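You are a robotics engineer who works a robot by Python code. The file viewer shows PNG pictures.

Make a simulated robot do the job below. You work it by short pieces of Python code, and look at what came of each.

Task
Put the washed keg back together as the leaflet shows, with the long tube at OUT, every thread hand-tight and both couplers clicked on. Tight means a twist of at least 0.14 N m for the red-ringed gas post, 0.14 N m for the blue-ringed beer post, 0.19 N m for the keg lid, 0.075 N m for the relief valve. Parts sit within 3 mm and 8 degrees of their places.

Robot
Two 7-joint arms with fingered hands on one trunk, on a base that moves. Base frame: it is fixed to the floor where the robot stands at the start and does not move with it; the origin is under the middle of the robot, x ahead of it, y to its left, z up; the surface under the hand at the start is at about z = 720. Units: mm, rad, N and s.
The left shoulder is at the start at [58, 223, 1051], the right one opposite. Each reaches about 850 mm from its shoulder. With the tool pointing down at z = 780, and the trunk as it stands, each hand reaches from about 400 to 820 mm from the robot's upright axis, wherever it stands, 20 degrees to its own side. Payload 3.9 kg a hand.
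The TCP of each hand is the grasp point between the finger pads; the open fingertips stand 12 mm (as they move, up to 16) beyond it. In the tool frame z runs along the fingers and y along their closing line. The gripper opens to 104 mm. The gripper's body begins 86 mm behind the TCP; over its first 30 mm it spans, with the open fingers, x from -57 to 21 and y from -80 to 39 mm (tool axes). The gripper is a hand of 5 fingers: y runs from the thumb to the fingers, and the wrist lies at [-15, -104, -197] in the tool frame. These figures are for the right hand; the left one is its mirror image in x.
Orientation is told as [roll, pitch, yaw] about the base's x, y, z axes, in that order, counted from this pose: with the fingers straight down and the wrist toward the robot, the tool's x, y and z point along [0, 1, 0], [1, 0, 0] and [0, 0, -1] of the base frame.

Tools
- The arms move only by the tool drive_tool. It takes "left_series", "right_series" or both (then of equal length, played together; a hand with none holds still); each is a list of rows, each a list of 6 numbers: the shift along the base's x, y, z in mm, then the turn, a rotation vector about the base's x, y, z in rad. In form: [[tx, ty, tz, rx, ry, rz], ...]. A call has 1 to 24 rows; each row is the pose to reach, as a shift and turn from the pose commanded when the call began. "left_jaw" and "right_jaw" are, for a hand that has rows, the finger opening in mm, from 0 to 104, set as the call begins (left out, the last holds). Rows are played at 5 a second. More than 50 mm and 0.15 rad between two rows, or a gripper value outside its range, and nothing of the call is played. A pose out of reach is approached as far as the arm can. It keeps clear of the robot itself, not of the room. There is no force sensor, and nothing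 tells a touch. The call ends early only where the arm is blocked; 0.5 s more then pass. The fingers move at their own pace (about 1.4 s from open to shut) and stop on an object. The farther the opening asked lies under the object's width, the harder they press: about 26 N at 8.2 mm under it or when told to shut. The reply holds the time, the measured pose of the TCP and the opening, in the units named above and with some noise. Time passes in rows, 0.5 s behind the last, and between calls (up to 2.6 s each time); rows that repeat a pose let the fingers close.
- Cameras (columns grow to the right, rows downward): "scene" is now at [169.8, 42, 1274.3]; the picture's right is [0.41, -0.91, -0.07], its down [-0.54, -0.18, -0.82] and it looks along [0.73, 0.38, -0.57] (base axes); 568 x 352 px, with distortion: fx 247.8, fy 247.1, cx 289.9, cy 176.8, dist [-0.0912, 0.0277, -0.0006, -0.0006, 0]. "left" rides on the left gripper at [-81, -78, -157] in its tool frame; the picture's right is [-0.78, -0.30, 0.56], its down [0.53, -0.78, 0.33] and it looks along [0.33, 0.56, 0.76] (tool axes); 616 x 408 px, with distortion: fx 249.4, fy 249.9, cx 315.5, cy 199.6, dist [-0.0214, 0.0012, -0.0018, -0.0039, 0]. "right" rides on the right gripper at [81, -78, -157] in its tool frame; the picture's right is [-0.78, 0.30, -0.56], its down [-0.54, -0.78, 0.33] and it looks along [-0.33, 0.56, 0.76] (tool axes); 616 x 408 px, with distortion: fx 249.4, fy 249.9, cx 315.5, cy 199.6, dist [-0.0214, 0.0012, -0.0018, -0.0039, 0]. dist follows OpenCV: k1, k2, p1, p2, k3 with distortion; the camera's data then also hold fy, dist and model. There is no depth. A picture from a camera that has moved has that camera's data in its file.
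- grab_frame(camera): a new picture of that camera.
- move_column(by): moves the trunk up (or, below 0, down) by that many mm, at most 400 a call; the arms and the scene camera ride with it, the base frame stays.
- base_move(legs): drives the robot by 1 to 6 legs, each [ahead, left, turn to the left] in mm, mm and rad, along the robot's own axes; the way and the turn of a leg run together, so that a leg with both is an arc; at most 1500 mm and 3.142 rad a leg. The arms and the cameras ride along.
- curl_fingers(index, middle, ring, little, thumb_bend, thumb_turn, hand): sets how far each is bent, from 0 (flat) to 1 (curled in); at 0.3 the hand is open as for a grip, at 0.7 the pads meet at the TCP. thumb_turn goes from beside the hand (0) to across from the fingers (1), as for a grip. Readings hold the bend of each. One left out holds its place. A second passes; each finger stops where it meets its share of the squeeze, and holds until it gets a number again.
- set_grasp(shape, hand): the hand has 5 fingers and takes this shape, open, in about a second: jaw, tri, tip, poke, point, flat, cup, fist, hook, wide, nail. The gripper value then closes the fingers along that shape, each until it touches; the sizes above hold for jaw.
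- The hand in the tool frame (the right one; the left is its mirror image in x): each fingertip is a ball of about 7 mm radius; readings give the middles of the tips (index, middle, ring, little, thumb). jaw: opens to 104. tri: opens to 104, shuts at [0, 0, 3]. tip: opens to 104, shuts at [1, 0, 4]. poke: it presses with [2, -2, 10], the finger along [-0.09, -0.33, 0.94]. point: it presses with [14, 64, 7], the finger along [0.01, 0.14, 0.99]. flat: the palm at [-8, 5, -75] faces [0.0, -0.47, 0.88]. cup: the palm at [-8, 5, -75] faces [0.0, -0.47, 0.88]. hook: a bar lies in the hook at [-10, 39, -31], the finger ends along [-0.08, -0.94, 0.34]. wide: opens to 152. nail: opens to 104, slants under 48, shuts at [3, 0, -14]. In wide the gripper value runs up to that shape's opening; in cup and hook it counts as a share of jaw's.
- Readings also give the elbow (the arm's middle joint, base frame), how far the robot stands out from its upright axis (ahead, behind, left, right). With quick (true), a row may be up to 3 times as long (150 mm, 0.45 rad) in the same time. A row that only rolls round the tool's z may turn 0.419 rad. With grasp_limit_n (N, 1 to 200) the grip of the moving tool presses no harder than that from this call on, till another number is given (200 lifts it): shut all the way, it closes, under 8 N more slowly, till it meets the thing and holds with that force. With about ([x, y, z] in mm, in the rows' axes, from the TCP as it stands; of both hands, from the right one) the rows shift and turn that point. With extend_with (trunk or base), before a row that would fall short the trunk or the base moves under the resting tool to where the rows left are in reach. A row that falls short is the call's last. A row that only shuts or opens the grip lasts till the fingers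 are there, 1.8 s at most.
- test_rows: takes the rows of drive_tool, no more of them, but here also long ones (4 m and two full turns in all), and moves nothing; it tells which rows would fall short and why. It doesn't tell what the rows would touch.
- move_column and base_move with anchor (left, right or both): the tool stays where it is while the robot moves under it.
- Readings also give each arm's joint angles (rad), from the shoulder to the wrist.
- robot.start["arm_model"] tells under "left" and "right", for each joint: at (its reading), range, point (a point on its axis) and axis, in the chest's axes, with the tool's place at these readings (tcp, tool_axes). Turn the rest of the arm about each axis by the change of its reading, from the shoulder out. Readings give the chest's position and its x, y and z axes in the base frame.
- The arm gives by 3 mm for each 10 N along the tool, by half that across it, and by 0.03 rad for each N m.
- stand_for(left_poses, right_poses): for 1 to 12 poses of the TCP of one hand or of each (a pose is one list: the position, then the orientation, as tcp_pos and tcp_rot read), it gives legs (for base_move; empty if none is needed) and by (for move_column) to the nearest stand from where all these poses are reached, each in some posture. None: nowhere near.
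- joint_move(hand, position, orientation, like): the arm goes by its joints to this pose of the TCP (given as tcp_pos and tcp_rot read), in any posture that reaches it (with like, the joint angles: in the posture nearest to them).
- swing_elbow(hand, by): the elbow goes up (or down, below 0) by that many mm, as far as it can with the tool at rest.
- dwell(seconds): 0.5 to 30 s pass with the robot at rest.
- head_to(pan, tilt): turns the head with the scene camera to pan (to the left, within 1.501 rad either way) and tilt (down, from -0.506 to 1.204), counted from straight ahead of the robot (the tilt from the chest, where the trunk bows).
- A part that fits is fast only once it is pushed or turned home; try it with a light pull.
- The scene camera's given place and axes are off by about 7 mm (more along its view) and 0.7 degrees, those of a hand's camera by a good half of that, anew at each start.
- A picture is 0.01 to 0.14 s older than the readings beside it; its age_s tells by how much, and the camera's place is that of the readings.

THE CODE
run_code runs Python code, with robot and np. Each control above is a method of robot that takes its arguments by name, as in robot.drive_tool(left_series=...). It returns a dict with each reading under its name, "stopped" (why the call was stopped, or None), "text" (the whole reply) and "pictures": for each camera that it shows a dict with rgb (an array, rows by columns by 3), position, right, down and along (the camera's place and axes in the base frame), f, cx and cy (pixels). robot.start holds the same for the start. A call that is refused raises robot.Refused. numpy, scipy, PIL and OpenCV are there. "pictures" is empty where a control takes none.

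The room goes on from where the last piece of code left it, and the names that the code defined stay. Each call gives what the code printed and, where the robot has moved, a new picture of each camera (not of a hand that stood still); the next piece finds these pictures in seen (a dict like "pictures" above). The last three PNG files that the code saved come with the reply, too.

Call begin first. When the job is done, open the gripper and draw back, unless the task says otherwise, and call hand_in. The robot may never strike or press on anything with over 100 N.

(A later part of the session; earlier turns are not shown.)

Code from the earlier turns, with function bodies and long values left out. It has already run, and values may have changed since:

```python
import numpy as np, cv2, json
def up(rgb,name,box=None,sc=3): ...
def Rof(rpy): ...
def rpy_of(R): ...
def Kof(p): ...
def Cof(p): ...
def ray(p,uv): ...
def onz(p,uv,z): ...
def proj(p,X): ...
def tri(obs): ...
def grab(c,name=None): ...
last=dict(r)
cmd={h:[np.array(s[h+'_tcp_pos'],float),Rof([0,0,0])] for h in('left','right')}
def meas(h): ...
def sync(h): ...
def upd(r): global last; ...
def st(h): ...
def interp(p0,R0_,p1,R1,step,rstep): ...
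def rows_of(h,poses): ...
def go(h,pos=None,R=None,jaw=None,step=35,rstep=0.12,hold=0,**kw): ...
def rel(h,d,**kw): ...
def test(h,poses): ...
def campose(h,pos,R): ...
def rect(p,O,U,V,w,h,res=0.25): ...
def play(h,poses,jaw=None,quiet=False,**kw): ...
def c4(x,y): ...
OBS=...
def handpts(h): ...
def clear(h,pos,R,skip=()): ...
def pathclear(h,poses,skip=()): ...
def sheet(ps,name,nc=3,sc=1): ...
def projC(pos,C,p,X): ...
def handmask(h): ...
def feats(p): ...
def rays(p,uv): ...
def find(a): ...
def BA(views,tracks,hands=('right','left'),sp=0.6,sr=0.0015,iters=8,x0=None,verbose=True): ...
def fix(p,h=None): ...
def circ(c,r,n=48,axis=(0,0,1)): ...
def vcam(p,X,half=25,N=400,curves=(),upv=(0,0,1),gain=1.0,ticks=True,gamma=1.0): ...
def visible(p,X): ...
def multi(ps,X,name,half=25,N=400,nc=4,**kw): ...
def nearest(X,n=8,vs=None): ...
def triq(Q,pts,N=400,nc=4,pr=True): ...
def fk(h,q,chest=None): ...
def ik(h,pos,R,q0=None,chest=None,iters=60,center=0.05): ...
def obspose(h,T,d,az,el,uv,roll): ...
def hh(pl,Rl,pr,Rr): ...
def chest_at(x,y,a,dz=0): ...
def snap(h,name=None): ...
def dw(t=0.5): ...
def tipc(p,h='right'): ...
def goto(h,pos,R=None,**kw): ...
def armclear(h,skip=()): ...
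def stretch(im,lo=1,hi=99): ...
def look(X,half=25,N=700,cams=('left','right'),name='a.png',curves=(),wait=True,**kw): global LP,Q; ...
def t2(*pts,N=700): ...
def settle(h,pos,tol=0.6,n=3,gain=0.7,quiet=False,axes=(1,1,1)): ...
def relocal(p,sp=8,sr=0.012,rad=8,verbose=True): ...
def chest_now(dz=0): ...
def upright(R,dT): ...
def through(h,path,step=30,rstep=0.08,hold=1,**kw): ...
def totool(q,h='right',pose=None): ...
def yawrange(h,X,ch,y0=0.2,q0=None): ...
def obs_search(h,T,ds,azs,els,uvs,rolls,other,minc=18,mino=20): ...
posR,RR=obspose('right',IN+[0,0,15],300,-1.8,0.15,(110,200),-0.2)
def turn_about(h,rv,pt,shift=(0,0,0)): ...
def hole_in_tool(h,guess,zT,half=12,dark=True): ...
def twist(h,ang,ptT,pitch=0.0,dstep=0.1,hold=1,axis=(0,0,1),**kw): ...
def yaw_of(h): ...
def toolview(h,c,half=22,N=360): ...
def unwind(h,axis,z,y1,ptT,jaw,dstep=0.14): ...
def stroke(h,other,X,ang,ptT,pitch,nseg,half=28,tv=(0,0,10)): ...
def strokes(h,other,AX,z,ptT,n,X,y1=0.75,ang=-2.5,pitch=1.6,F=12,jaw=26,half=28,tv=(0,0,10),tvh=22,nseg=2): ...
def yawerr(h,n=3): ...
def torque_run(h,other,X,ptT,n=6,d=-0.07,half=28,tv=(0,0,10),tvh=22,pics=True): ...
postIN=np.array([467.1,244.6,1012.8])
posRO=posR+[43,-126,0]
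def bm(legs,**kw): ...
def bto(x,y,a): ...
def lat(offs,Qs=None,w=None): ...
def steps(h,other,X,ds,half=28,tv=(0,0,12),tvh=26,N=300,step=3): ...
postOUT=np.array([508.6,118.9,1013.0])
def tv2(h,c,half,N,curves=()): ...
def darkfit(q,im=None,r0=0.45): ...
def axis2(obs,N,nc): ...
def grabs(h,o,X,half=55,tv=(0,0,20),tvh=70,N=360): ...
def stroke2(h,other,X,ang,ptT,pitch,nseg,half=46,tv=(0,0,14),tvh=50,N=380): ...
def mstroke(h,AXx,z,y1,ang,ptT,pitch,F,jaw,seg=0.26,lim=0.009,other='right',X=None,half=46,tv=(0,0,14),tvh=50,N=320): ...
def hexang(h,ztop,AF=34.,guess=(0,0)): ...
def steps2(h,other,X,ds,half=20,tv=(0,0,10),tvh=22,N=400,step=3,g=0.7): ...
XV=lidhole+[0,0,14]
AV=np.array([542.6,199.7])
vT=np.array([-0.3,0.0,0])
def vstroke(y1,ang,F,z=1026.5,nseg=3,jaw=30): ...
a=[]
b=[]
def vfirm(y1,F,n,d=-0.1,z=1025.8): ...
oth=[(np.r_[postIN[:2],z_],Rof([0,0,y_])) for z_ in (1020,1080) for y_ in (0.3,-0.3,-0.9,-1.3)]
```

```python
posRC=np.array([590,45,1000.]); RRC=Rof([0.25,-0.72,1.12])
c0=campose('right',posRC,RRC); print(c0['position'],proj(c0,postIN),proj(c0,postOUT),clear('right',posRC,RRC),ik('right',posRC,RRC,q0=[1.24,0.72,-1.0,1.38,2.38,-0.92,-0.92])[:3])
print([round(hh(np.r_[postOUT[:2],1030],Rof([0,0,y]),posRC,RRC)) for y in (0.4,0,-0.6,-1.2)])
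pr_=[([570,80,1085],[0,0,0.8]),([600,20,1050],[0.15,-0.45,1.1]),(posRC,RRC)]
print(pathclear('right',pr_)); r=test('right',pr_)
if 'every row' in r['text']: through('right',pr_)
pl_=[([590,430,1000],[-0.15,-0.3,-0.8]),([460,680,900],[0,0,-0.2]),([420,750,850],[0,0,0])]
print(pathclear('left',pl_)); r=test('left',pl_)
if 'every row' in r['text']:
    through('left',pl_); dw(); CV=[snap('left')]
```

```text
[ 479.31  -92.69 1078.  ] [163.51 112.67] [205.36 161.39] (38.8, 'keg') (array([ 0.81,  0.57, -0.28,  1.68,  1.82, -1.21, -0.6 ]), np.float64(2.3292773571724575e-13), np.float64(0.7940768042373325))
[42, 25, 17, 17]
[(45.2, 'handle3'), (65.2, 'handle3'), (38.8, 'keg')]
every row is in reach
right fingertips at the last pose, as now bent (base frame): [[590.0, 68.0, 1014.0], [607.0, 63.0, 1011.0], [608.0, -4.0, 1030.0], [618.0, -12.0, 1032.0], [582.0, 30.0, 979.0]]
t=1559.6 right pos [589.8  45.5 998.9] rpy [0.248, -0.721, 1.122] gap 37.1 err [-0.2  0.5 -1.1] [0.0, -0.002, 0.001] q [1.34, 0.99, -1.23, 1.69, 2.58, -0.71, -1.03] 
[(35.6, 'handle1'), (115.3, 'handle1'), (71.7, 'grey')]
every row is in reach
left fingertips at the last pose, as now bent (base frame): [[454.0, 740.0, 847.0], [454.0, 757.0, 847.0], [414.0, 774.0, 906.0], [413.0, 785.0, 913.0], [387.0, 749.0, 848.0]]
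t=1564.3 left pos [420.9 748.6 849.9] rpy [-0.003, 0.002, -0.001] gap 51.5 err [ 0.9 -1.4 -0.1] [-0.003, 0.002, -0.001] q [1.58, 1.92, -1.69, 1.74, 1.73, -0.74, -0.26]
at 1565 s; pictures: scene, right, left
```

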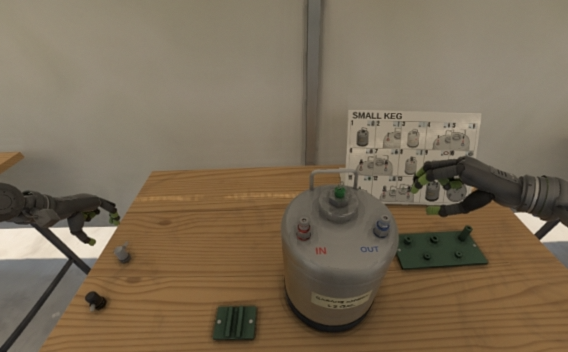

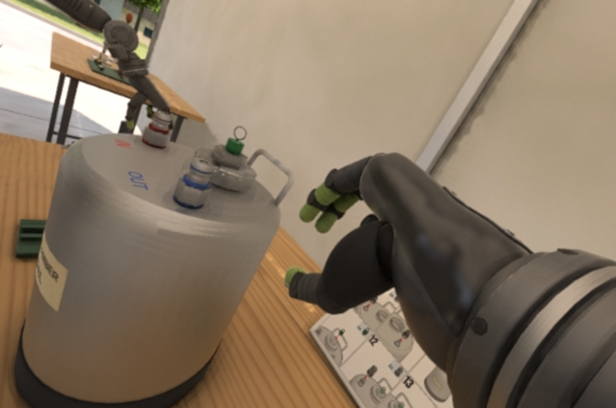

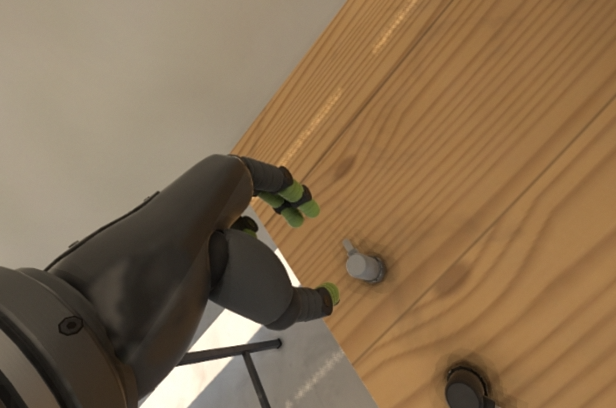

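```python
for p_,rp_ in [([440,760,820],[0,0,0.9]),([440,720,820],[0.15,-0.45,0.7]),([400,740,830],[0,0,-1.0]),([330,735,830],[0,0,-0.6])]:
    print(pathclear('left',[(p_,rp_)])); r=test('left',[(p_,rp_)])
    if 'every row' not in r['text']: continue
    go('left',p_,rp_,hold=1); dw(); CV.append(snap('left'))
CV.append(snap('scene'))
Q=[vcam(p,[420,750,745],42,500)[1] for p in CV]; sheet([stretch(vcam(p,[420,750,745],42,500,gamma=0.8)[0]) for p in CV],'a.png',3)
Qk=[vcam(p,[292,731,745],42,500)[1] for p in CV]; sheet([stretch(vcam(p,[292,731,745],42,500,gamma=0.6)[0]) for p in CV],'b.png',3)
```

```text
[(38.2, 'grey')]
every row is in reach
left fingertips at the last pose, as now bent (base frame): [[468.0, 779.0, 817.0], [455.0, 790.0, 817.0], [417.0, 769.0, 876.0], [407.0, 776.0, 883.0], [419.0, 733.0, 818.0]]
t=1566.9 left pos [442.1 759.5 821.6] rpy [-0.009, 0.002, 0.9] gap 51.5 err [ 2.1 -0.5  1.6] [-0.007, -0.006, 0.0] q [1.56, 1.78, -1.76, 1.88, 0.85, -1.0, 1.3] 
[(31.5, 'grey')]
every row is in reach
left fingertips at the last pose, as now bent (base frame): [[471.0, 733.0, 831.0], [459.0, 746.0, 833.0], [406.0, 712.0, 871.0], [396.0, 716.0, 878.0], [418.0, 701.0, 804.0]]
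t=1569.4 left pos [441.5 718.8 821.3] rpy [0.143, -0.444, 0.7] gap 51.5 err [ 1.5 -1.2  1.3] [-0.009, 0.001, -0.003] q [1.45, 1.76, -1.96, 2.18, -0.02, -1.16, 1.81] 
[(30.9, 'grey')]
every row is in reach
left fingertips at the last pose, as now bent (base frame): [[411.0, 706.0, 827.0], [425.0, 716.0, 827.0], [418.0, 759.0, 886.0], [427.0, 765.0, 893.0], [382.0, 768.0, 828.0]]
t=1573.5 left pos [401.  740.3 830.6] rpy [-0.006, -0.001, -1.004] gap 51.5 err [1.  0.3 0.6] [-0.004, 0.005, -0.004] q [-0.02, 1.89, -0.66, 1.32, -0.21, 1.08, 1.2] 
[(47.8, 'black')]
every row is in reach
left fingertips at the last pose, as now bent (base frame): [[353.0, 708.0, 827.0], [362.0, 722.0, 827.0], [339.0, 759.0, 886.0], [345.0, 769.0, 893.0], [303.0, 753.0, 828.0]]
t=1575.5 left pos [329.8 734.3 831.5] rpy [-0.007, -0.006, -0.603] gap 51.5 err [-0.2 -0.7  1.5] [-0.009, -0.001, -0.003] q [0.3, 2.09, -1.21, 1.66, 0.15, 0.76, 1.11]
at 1576 s; pictures: scene, left, a.png, b.png
```

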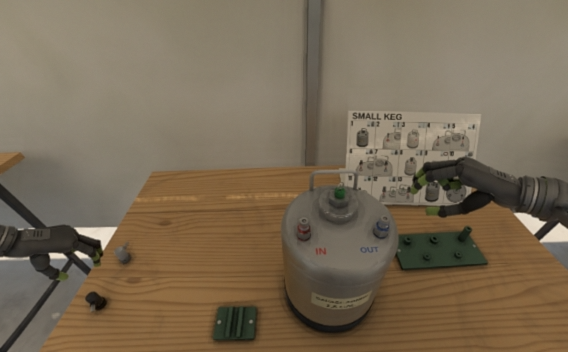

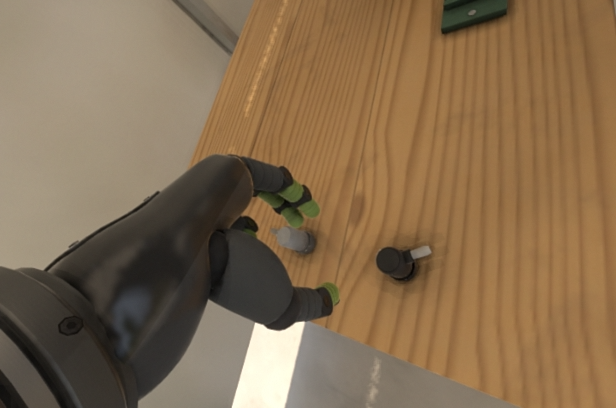

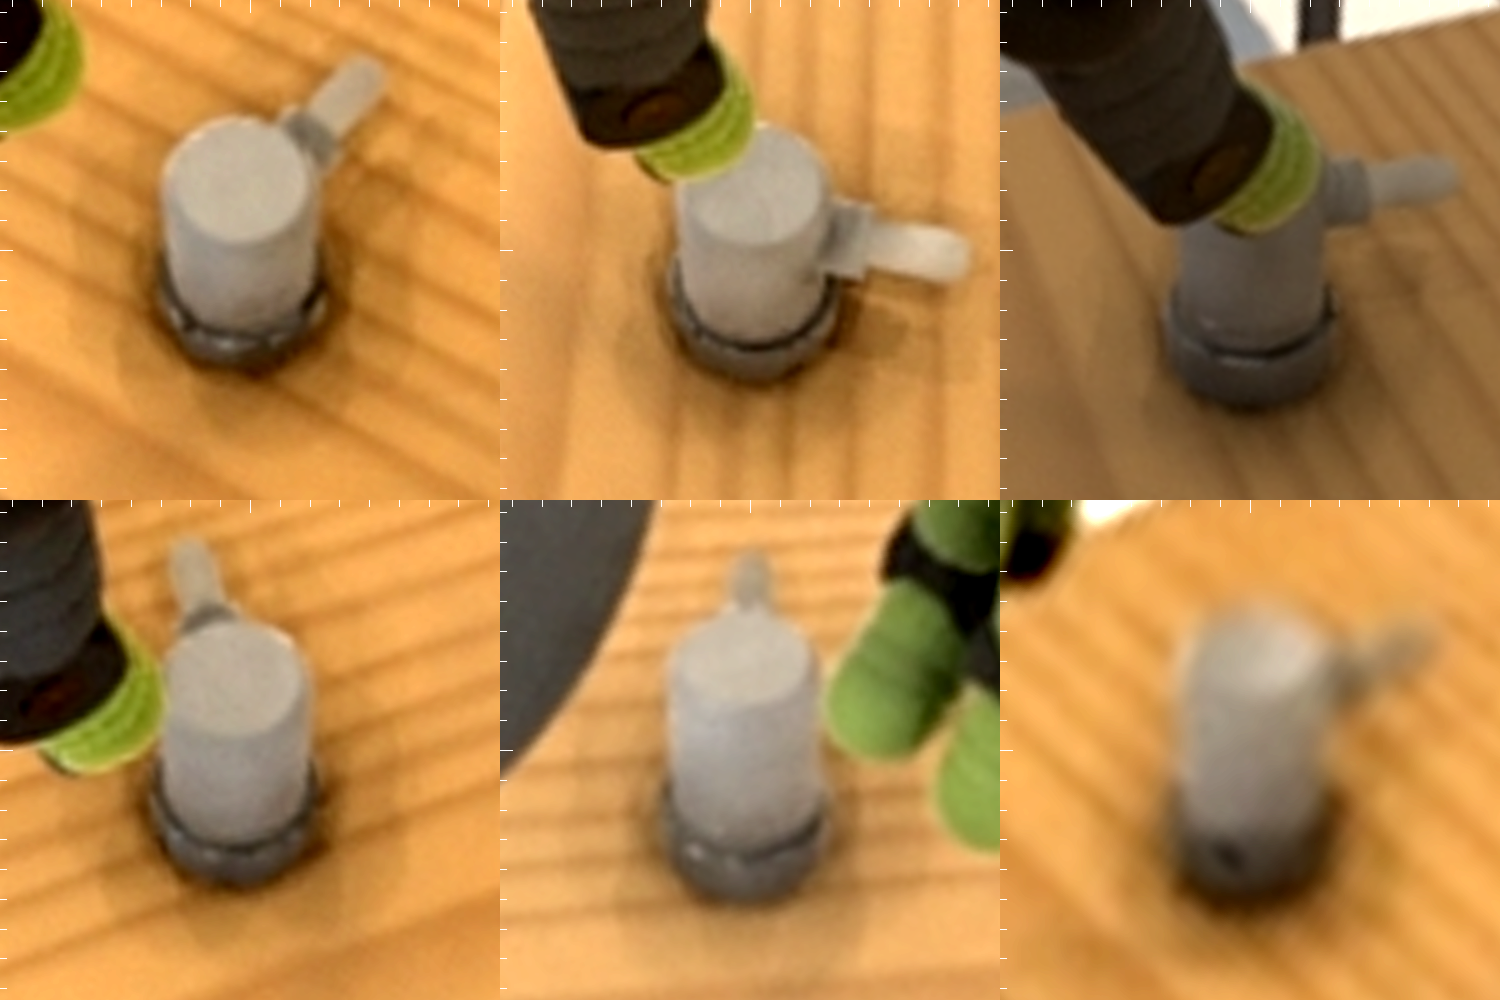

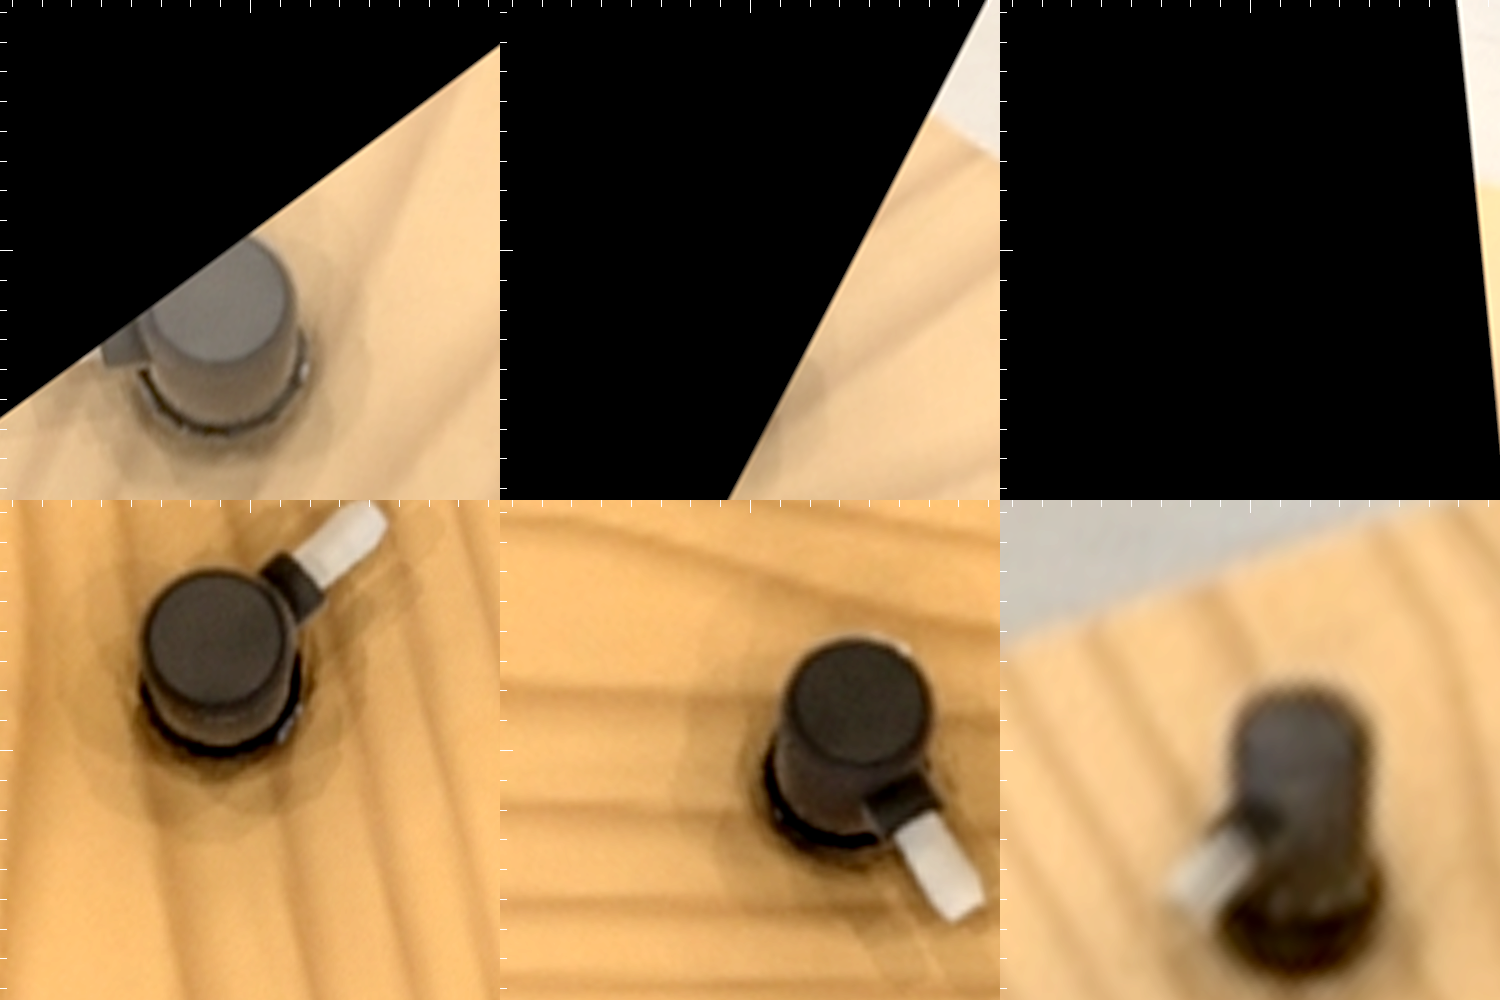

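```python
gt=triq(Q,[(240,179),(755,185),(235,679),(742,658),(1258,657)],N=500,nc=3)
gb=triq(Q,[(372,70),(966,255),(1456,175),(188,547),(750,560),(1433,639)],N=500,nc=3)
kt=triq(Qk,[(214,637),(857,702),(1301,745)],N=500,nc=3)
kb=triq(Qk,[(375,512),(965,907),(1185,903)],N=500,nc=3)
for t_,b_ in ((gt,gb),(kt,kb)): print(np.degrees(np.arctan2(*(b_-t_)[[1,0]])),np.linalg.norm((b_-t_)[:2]))
cv_=[circ(gt,11.5),circ(np.r_[gt[:2],720],14),circ(np.r_[gt[:2],731],14),circ(gt-[0,0,3],12.5)]
sheet([stretch(vcam(p,[420,750,745],42,500,gamma=0.8,curves=cv_)[0]) for p in CV],'a.png',3)
```

```text
[421.14 751.96 765.61] [1.48 0.99 0.55 0.45 1.41]
[455.17 757.76 753.97] [0.64 0.85 0.2  0.8  0.57 0.99]
[298.95 715.51 761.57] [0.05 0.69 0.73]
[275.15 690.52 753.36] [0.62 0.32 0.77]
9.681660032009567 34.513358848875946
-133.5876213222129 34.511206462636224
at 1576 s; pictures: a.png
```

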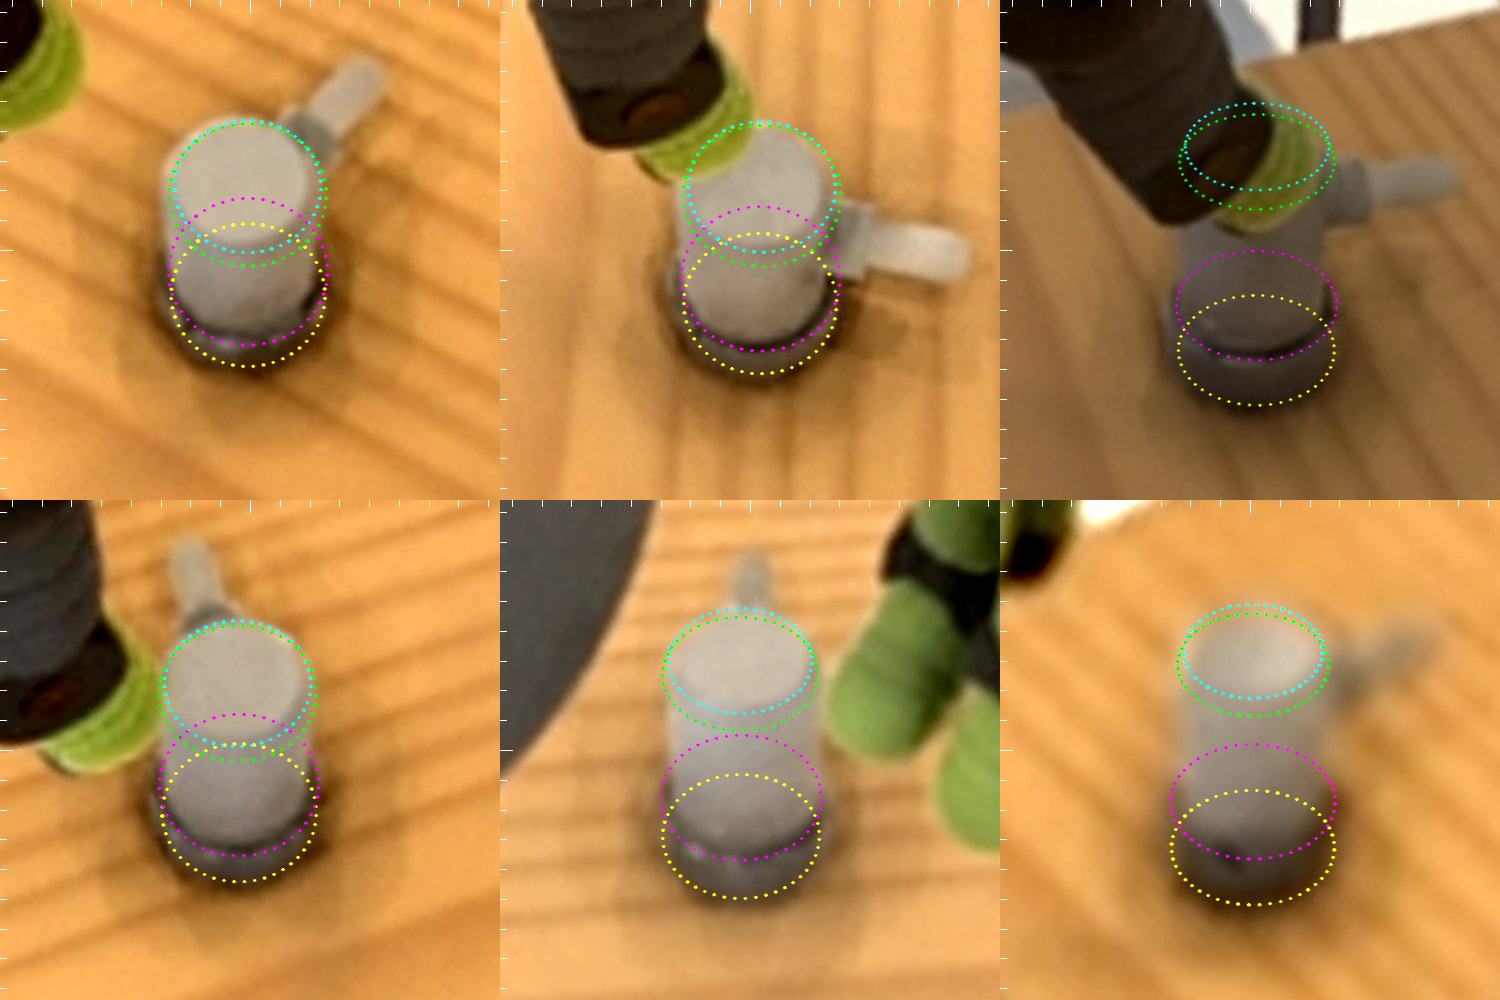

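```python
grey=np.array([420.7,752.3,765.]); black=np.array([299.,715.5,765.])
OBS['grey']=(420.7,752.3,36,766); OBS['black']=(299,715.5,36,766)
go('left',[440,700,1020],[0,0,0.4])
qn,e,mg,eb=ik('left',[440,700,1020],[0,0,0.4],q0=[1.8,1.5,-1.5,1.8,1.4,-1.2,0.2]); print(qn,e,mg,eb)
for P_,y in [(grey,1.75),(grey,1.65),(black,-0.4),(black,-0.15),(postIN+[0,0,25],-1.2),(postOUT+[0,0,25],-0.9)]:
    print(P_,y,ik('left',P_,[0,0,y],q0=qn)[:3])
```

```text
t=1579.0 left pos [ 436.9  704.4 1014.7] rpy [-0.005, -0.002, 0.361] gap 51.5 err [-3.1  4.4 -5.3] [-0.004, -0.004, -0.039] q [0.23, 2.57, -0.76, 1.95, -0.51, 0.32, 2.99] 
!! ['left hand out of reach, approached as far as the arm can: row 9 (row 9: joint 2, 7 at its end (1 is at the shoulder); short by 8.0 mm and 0.035 rad)']
[ 1.33  1.88 -0.94  1.95  1.45 -1.25  0.55] 4.571277623310871e-13 0.5592852614733355 [  45.18  693.68 1141.67]
[420.7 752.3 765. ] 1.75 (array([ 0.83,  1.51, -1.14,  1.76,  0.87, -1.51,  2.16]), np.float64(4.359867703016841e-13), np.float64(0.49931383409685526))
[420.7 752.3 765. ] 1.65 (array([ 0.8 ,  1.54, -1.14,  1.8 ,  0.84, -1.44,  2.1 ]), np.float64(2.2089021455227968e-13), np.float64(0.5684470081472957))
[299.  715.5 765. ] -0.4 (array([ 1.74,  2.16, -2.05,  1.78,  2.06, -0.77, -1.11]), np.float64(5.400052800888833e-13), np.float64(0.4068904054441873))
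[299.  715.5 765. ] -0.15 (array([ 1.55,  2.17, -2.  ,  1.88,  1.99, -0.5 , -0.81]), np.float64(3.4193982275359476e-13), np.float64(0.4001814955262373))
[ 467.1  244.6 1037.8] -1.2 (array([ 1.73,  0.86, -1.18,  2.09,  1.78, -1.29,  0.09]), np.float64(2.110275173696834e-13), np.float64(0.4231036439301574))
[ 508.6  118.9 1038. ] -0.9 (array([ 1.86,  0.45, -1.36,  1.91,  1.47, -1.25,  0.62]), np.float64(3.400589762830176e-13), np.float64(0.6071045033958384))
at 1579 s; pictures: scene, left
```

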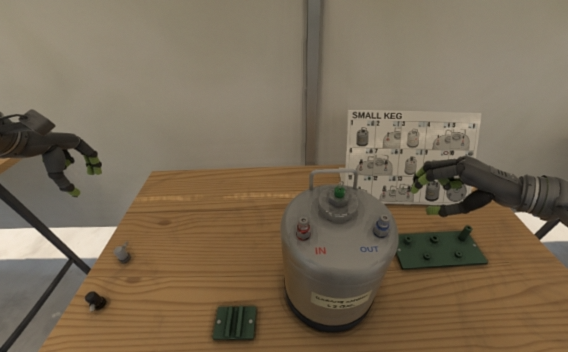

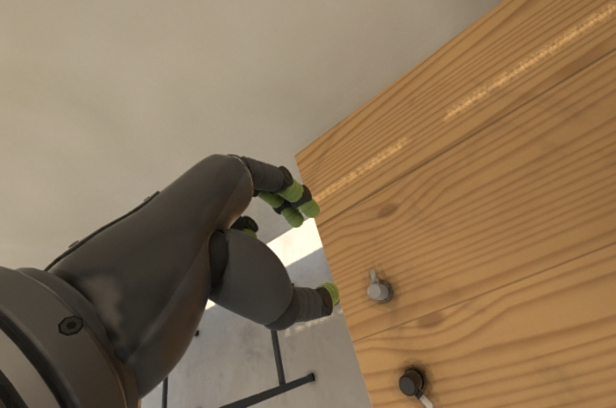

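```python
r=upd(robot.joint_move(hand='left',position=[440,700,1020],orientation=[0,0,0.4],like=qn.tolist())); sync('left'); st('left')
Rp=Rof([0,0,1.8])
pl_=[(grey+[0,0,120],Rp),(grey+[0,0,-5],Rp),(grey+[0,0,100],Rp),([450,600,1000],[0,0,0.8]),([470,400,1090],[0,0,-0.4]),(postIN+[0,0,75],[0,0,-1.2]),(postIN+[0,0,20],[0,0,-1.2])]
r=test('left',pl_); print(pathclear('left',pl_,skip=('grey','postIN')))
```

```text
t=1583.2 left pos [ 440.1  699.6 1018.9] rpy [0.001, -0.002, 0.403] gap 51.5 err [0. 0. 0.] [0.0, 0.0, 0.0] q [1.26, 1.9, -0.9, 1.96, 1.47, -1.22, 0.56] 
every row is in reach
left fingertips at the last pose, as now bent (base frame): [[470.0, 211.0, 1030.0], [486.0, 217.0, 1030.0], [488.0, 260.0, 1089.0], [498.0, 265.0, 1096.0], [455.0, 277.0, 1031.0]]
[(135.7, 'black'), (26.0, 'table'), (35.5, 'table'), (124.2, 'black'), (105.2, 'keg'), (38.2, 'valveon'), (1.0, 'valveon')]
at 1583 s; pictures: scene, left
```

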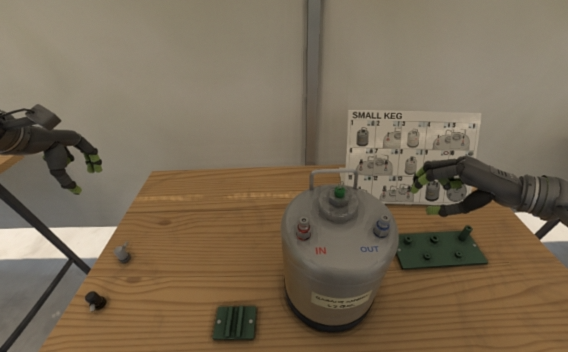

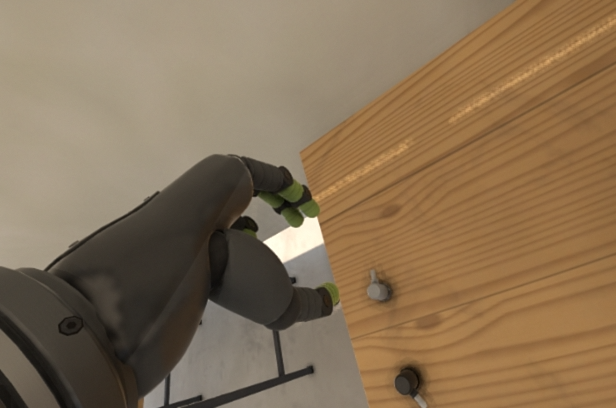

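```python
cT=np.array([0,0.2,0]); tg=grey[:2]-(Rp@cT)[:2]
through('left',[(np.r_[tg,880],Rp),(np.r_[tg,795],Rp)],jaw=42); settle('left',np.r_[tg,795]); dw()
zt=meas('left')[0][2]-765; cvc=lambda zt:[circ([0,0.2,zt],11),circ([0,0.2,zt+34],14.3),circ([0,0.2,zt+45],14.3)]
a0,q0_=tv2('left',(0,0,zt+10),42,620,cvc(zt)); z0_=zt
goto('left',np.r_[tg,775],Rp,step=8,hold=1); settle('left',np.r_[tg,775]); dw()
zt=meas('left')[0][2]-765; a1,q=tv2('left',(0,0,zt+10),42,620,cvc(zt)); sheet([a0,a1],'a.png',2); print(zt)
```

```text
t=1588.0 left pos [419.3 754.1 795.8] rpy [-0.001, 0.003, 1.796] gap 42.1 err [-1.45  1.99  0.8 ] [-0.003, -0.002, -0.004] q [0.92, 1.55, -1.14, 1.8, 0.92, -1.59, 2.15] 
settled left [419.8 751.1 794.6] res [-0.95 -1.01 -0.4 ] [0.0, 0.002, 1.794]
t=1591.0 left pos [422.7 752.1 775.4] rpy [0.0, 0.004, 1.804] gap 42.1 err [0.95 0.44 0.28] [-0.006, -0.001, -0.002] q [0.89, 1.52, -1.16, 1.77, 0.9, -1.56, 2.18] 
settled left [420.5 750.9 773.4] res [-0.25 -1.21 -1.6 ] [0.003, 0.003, 1.803]
8.399999999999977
at 1594 s; pictures: scene, left, a.png
```

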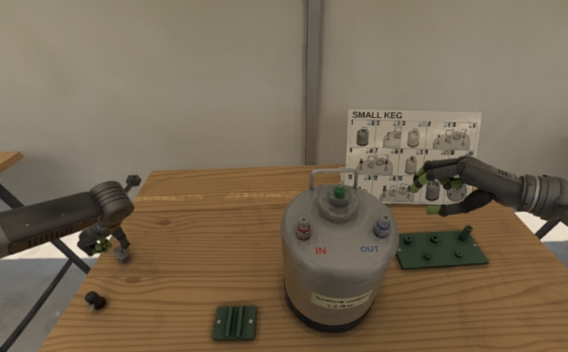

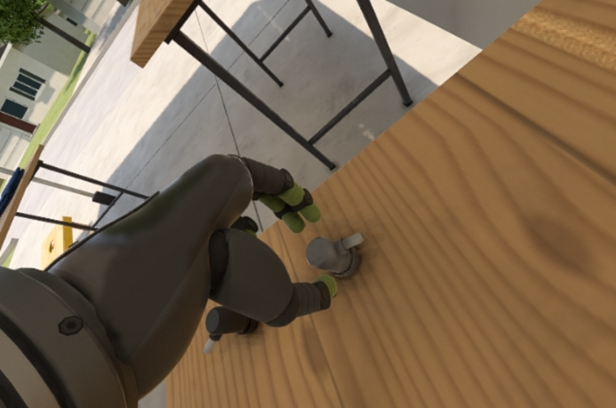

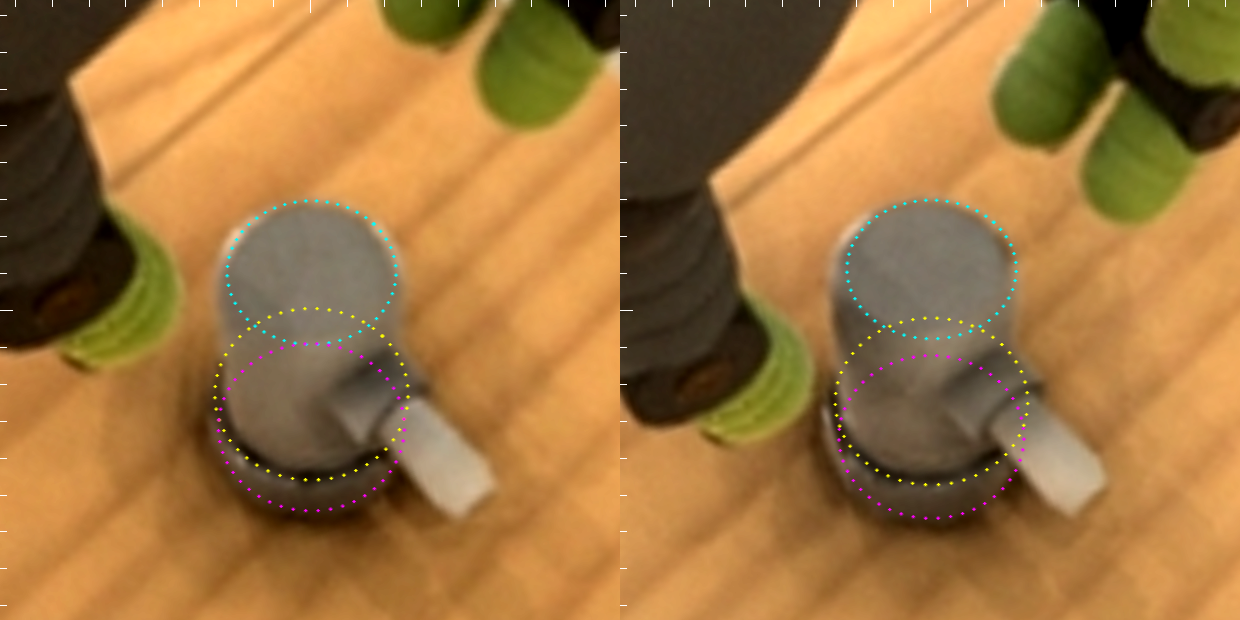

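```python
c=onz(q,(924-620,270),zt); print(c); tp,Rm=meas('left'); gw=tp+Rm@c; tg=gw[:2]-(Rp@cT)[:2]
goto('left',np.r_[tg,760],Rp,step=6,hold=2); dw()
zt=meas('left')[0][2]-765; a0=tv2('left',(0,0,10),42,560,cvc(zt))[0]
go('left',jaw=0,hold=8,grasp_limit_n=12); dw(); print(last['left_fingertips']); a1=tv2('left',(0,0,10),42,560,cvc(zt))[0]
rel('left',[0,0,15],step=5,hold=1); dw(); a2,q=tv2('left',(0,0,10),42,560,cvc(zt)); sheet([a0,a1,a2],'a.png',3); ztc=zt; print(zt)
```

```text
[ 0.24 -0.83  8.4 ]
t=1594.8 left pos [419.8 751.2 761.9] rpy [-0.005, -0.005, 1.804] gap 42.1 err [-0.76 -0.02  2.21] [0.0, -0.002, 0.001] q [0.86, 1.5, -1.18, 1.76, 0.87, -1.53, 2.21] 
t=1598.1 left pos [419.8 751.4 762. ] rpy [-0.005, -0.005, 1.804] gap 17.7 err [-0.76  0.18  2.31] [0.0, -0.002, 0.001] q [0.86, 1.5, -1.18, 1.76, 0.87, -1.53, 2.21] 
[[-8.7, 14.0, 3.9], [9.4, 13.5, 4.3], [25.9, -4.8, -64.5], [37.2, -7.2, -69.8], [0.4, -19.1, 3.3]]
t=1599.6 left pos [420.9 752.4 774.7] rpy [-0.005, -0.005, 1.804] gap 17.6 err [0.34 1.18 0.01] [0.0, -0.002, 0.001] q [0.88, 1.52, -1.16, 1.78, 0.89, -1.56, 2.19] 
-2.8999999999999773
at 1600 s; pictures: scene, left, a.png
```

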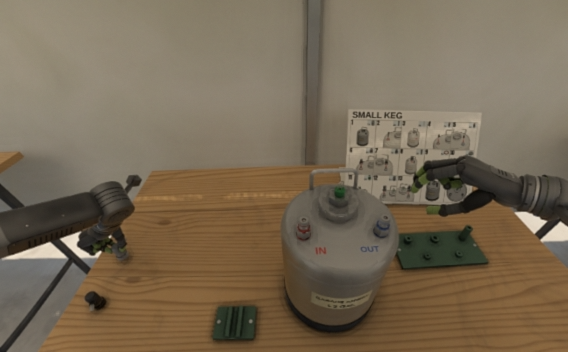

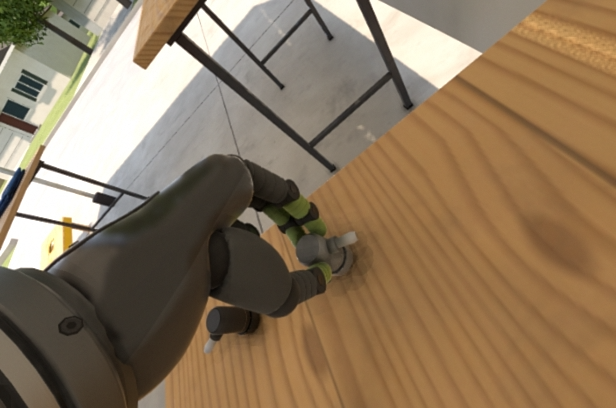

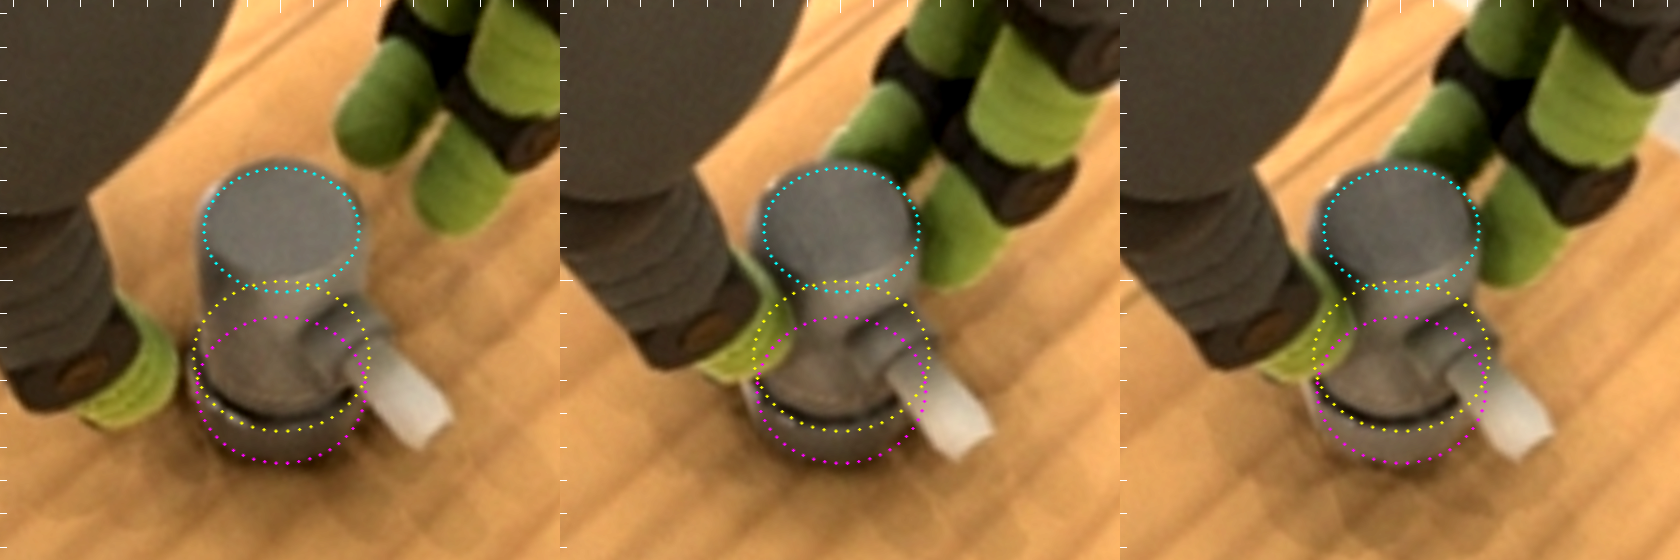

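```python
tT=onz(q,(276,221),-4.0); bT=onz(q,(415,444),7.5); print(tT,bT,np.linalg.norm((bT-tT)[:2]))
def az_of(vT,yaw=0):
    w=Rof([0,0,yaw])@np.r_[vT[:2],0]; return np.arctan2(w[1],w[0])
front=np.arctan2(*(postOUT-postIN)[[1,0]])-np.pi/2; beta=az_of(bT-tT); yp=(front-beta+np.pi)%(2*np.pi)-np.pi; print(np.degrees([front,beta,yp]))
Rq=Rof([0,0,yp]); tg=postIN[:2]-(Rq@np.r_[tT[:2],0])[:2]
pl_=[(np.r_[cmd['left'][0][:2],860],Rp),([450,600,1000],[0,0,0.8]),([470,400,1095],[0,0,-0.4]),(np.r_[tg,1095],Rq),(np.r_[tg,1066],Rq)]
r=test('left',pl_)
if 'every row' in r['text']:
    through('left',pl_,step=25,rstep=0.08); OBS.pop('grey')
    look(postIN+[0,0,15],45,620,cams=('left','right','scene'),gamma=0.8,curves=[np.array([postIN-[0,0,30],postIN+[0,0,70]])]); print(last['left_fingertips'])
```

```text
[ 0.72 -0.12 -4.  ] [-33.8  -5.4   7.5] 34.92036889691859
[-161.73  -98.69  -63.04]
every row is in reach
left fingertips at the last pose, as now bent (base frame): [[464.0, 228.0, 1063.0], [480.0, 237.0, 1063.0], [486.0, 260.0, 1132.0], [497.0, 266.0, 1137.0], [458.0, 261.0, 1064.0]]
t=1611.2 left pos [ 467.5  244.1 1066.8] rpy [-0.002, 0.004, -1.103] gap 17.3 err [ 0.99 -0.07  0.8 ] [0.003, 0.004, -0.003] q [1.51, 0.69, -0.76, 2.09, 1.64, -1.62, 0.26] 
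[[-7.8, 14.3, 4.0], [9.5, 12.3, 3.6], [25.3, -4.3, -66.5], [37.2, -7.2, -69.8], [0.1, -17.8, 1.4]]
at 1612 s; pictures: scene, left, a.png
```

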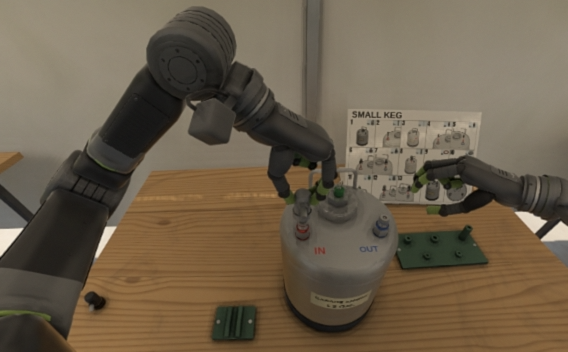

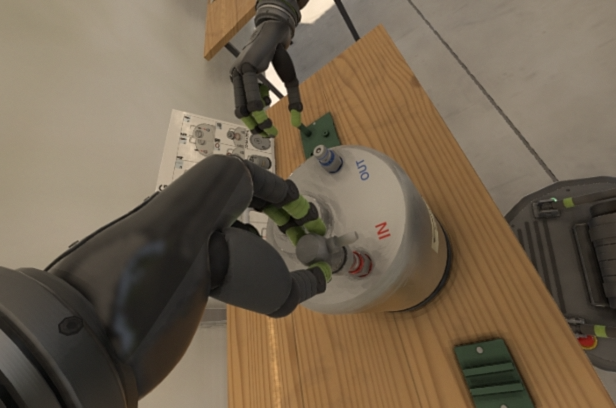

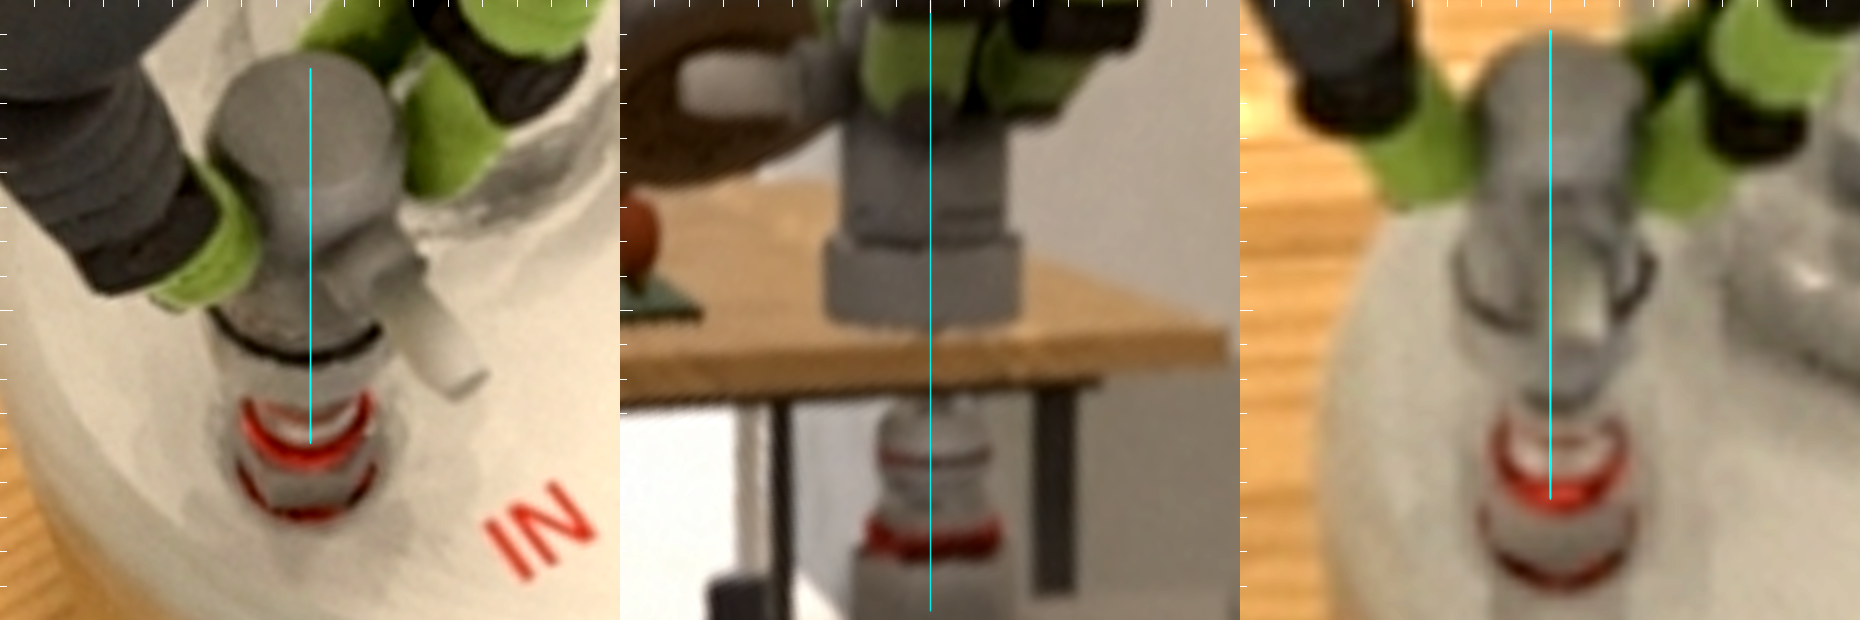

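```python
d=lat([-1.1,-1.5,-0.6])
rel('left',np.r_[-d,-10],step=4,hold=2)
look(postIN+[0,0,4],30,620,cams=('left','right','scene'),gamma=0.8)
```

```text
A [[-0.25, -0.97], [1.0, 0.04], [0.26, -0.96]] x [-1.24  0.87] res [ 0.57  0.29 -0.56]
t=1612.7 left pos [ 468.2  243.9 1057.7] rpy [-0.002, 0.004, -1.105] gap 17.3 err [0.45 0.6  1.7 ] [0.003, 0.004, -0.005] q [1.48, 0.7, -0.78, 2.1, 1.62, -1.59, 0.25]
at 1613 s; pictures: scene, left, a.png
```

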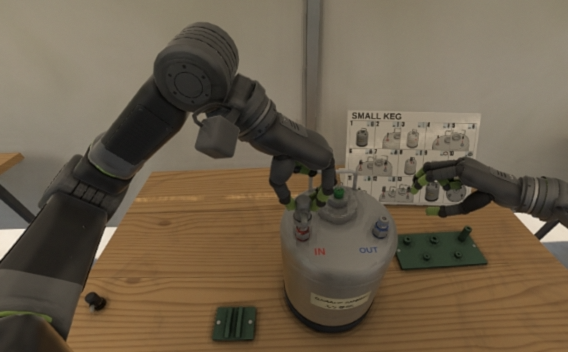

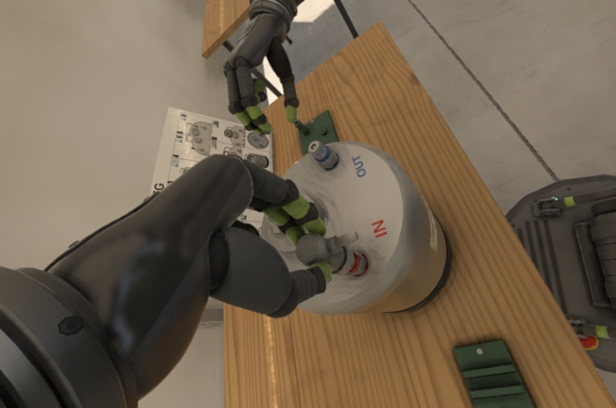

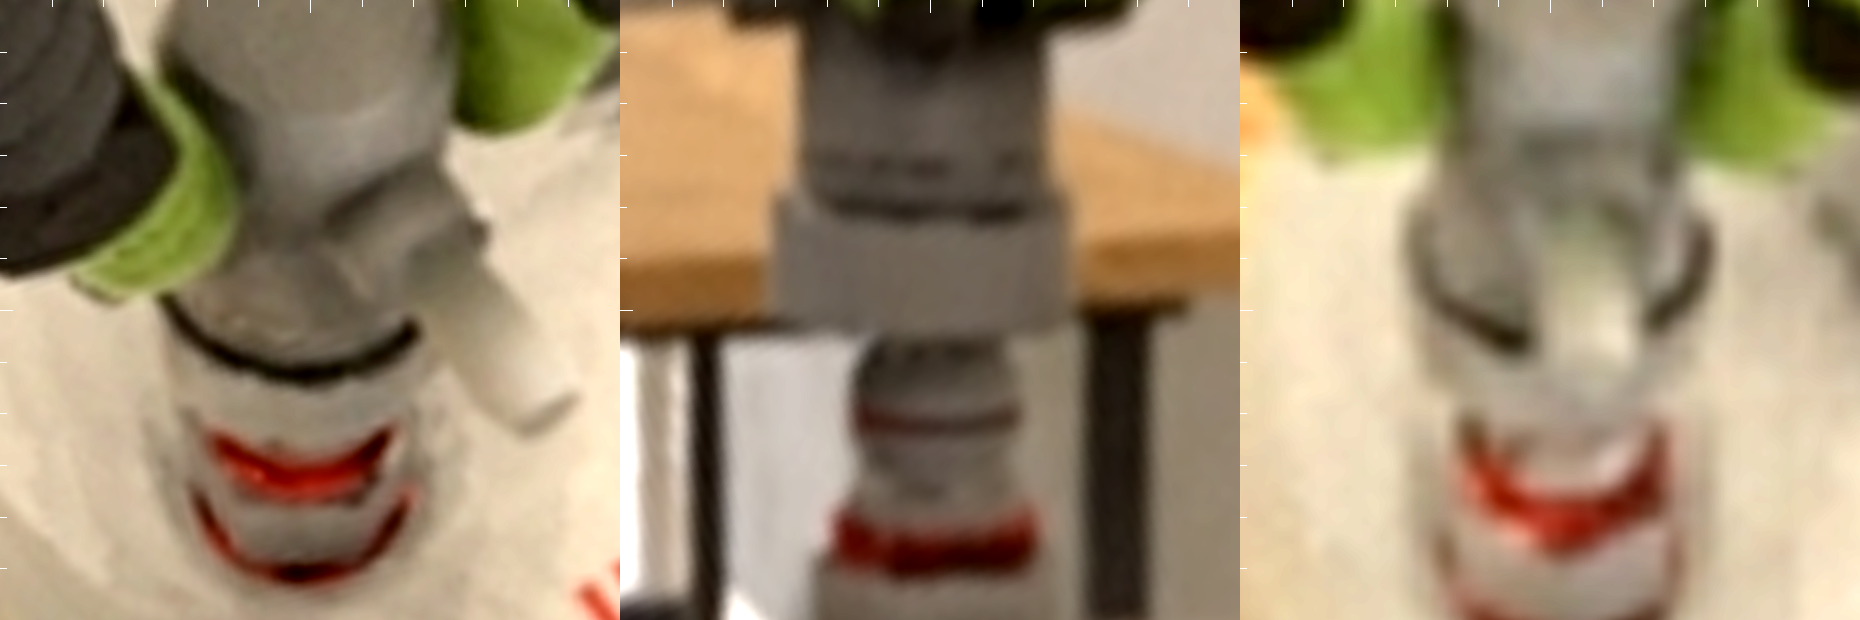

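```python
steps2('left','right',postIN+[0,0,2],[[1.3,0,-2],[0,0,-3],[0,0,-3],[0,0,-3]],half=30,tv=(0,0,22),tvh=40,N=420,g=0.8)
```

```text
t=1613.8 left pos [ 469.8  243.1 1056.1] rpy [-0.002, 0.004, -1.103] gap 17.3 err [ 0.75 -0.2   2.1 ] [0.003, 0.004, -0.003] q [1.48, 0.7, -0.79, 2.1, 1.61, -1.59, 0.25] 
t=1615.0 left pos [ 468.6  243.1 1052.5] rpy [-0.002, 0.004, -1.103] gap 17.3 err [-0.45 -0.2   1.5 ] [0.003, 0.004, -0.003] q [1.47, 0.71, -0.79, 2.11, 1.61, -1.58, 0.25] 
t=1616.1 left pos [ 467.8  243.4 1048.2] rpy [-0.002, 0.004, -1.103] gap 17.6 err [-1.25  0.1   0.2 ] [0.003, 0.004, -0.003] q [1.46, 0.71, -0.79, 2.11, 1.6, -1.58, 0.25] 
t=1617.0 left pos [ 468.3  243.3 1047.1] rpy [-0.002, 0.002, -1.103] gap 17.6 err [-0.75 -0.    2.1 ] [0.001, 0.003, -0.003] q [1.46, 0.72, -0.79, 2.12, 1.6, -1.58, 0.24] 
[[-7.8, 14.3, 4.0], [9.5, 12.3, 3.6], [25.3, -4.3, -66.5], [37.2, -7.2, -69.8], [0.1, -17.8, 1.4]]
at 1618 s; pictures: scene, left, b.png
```

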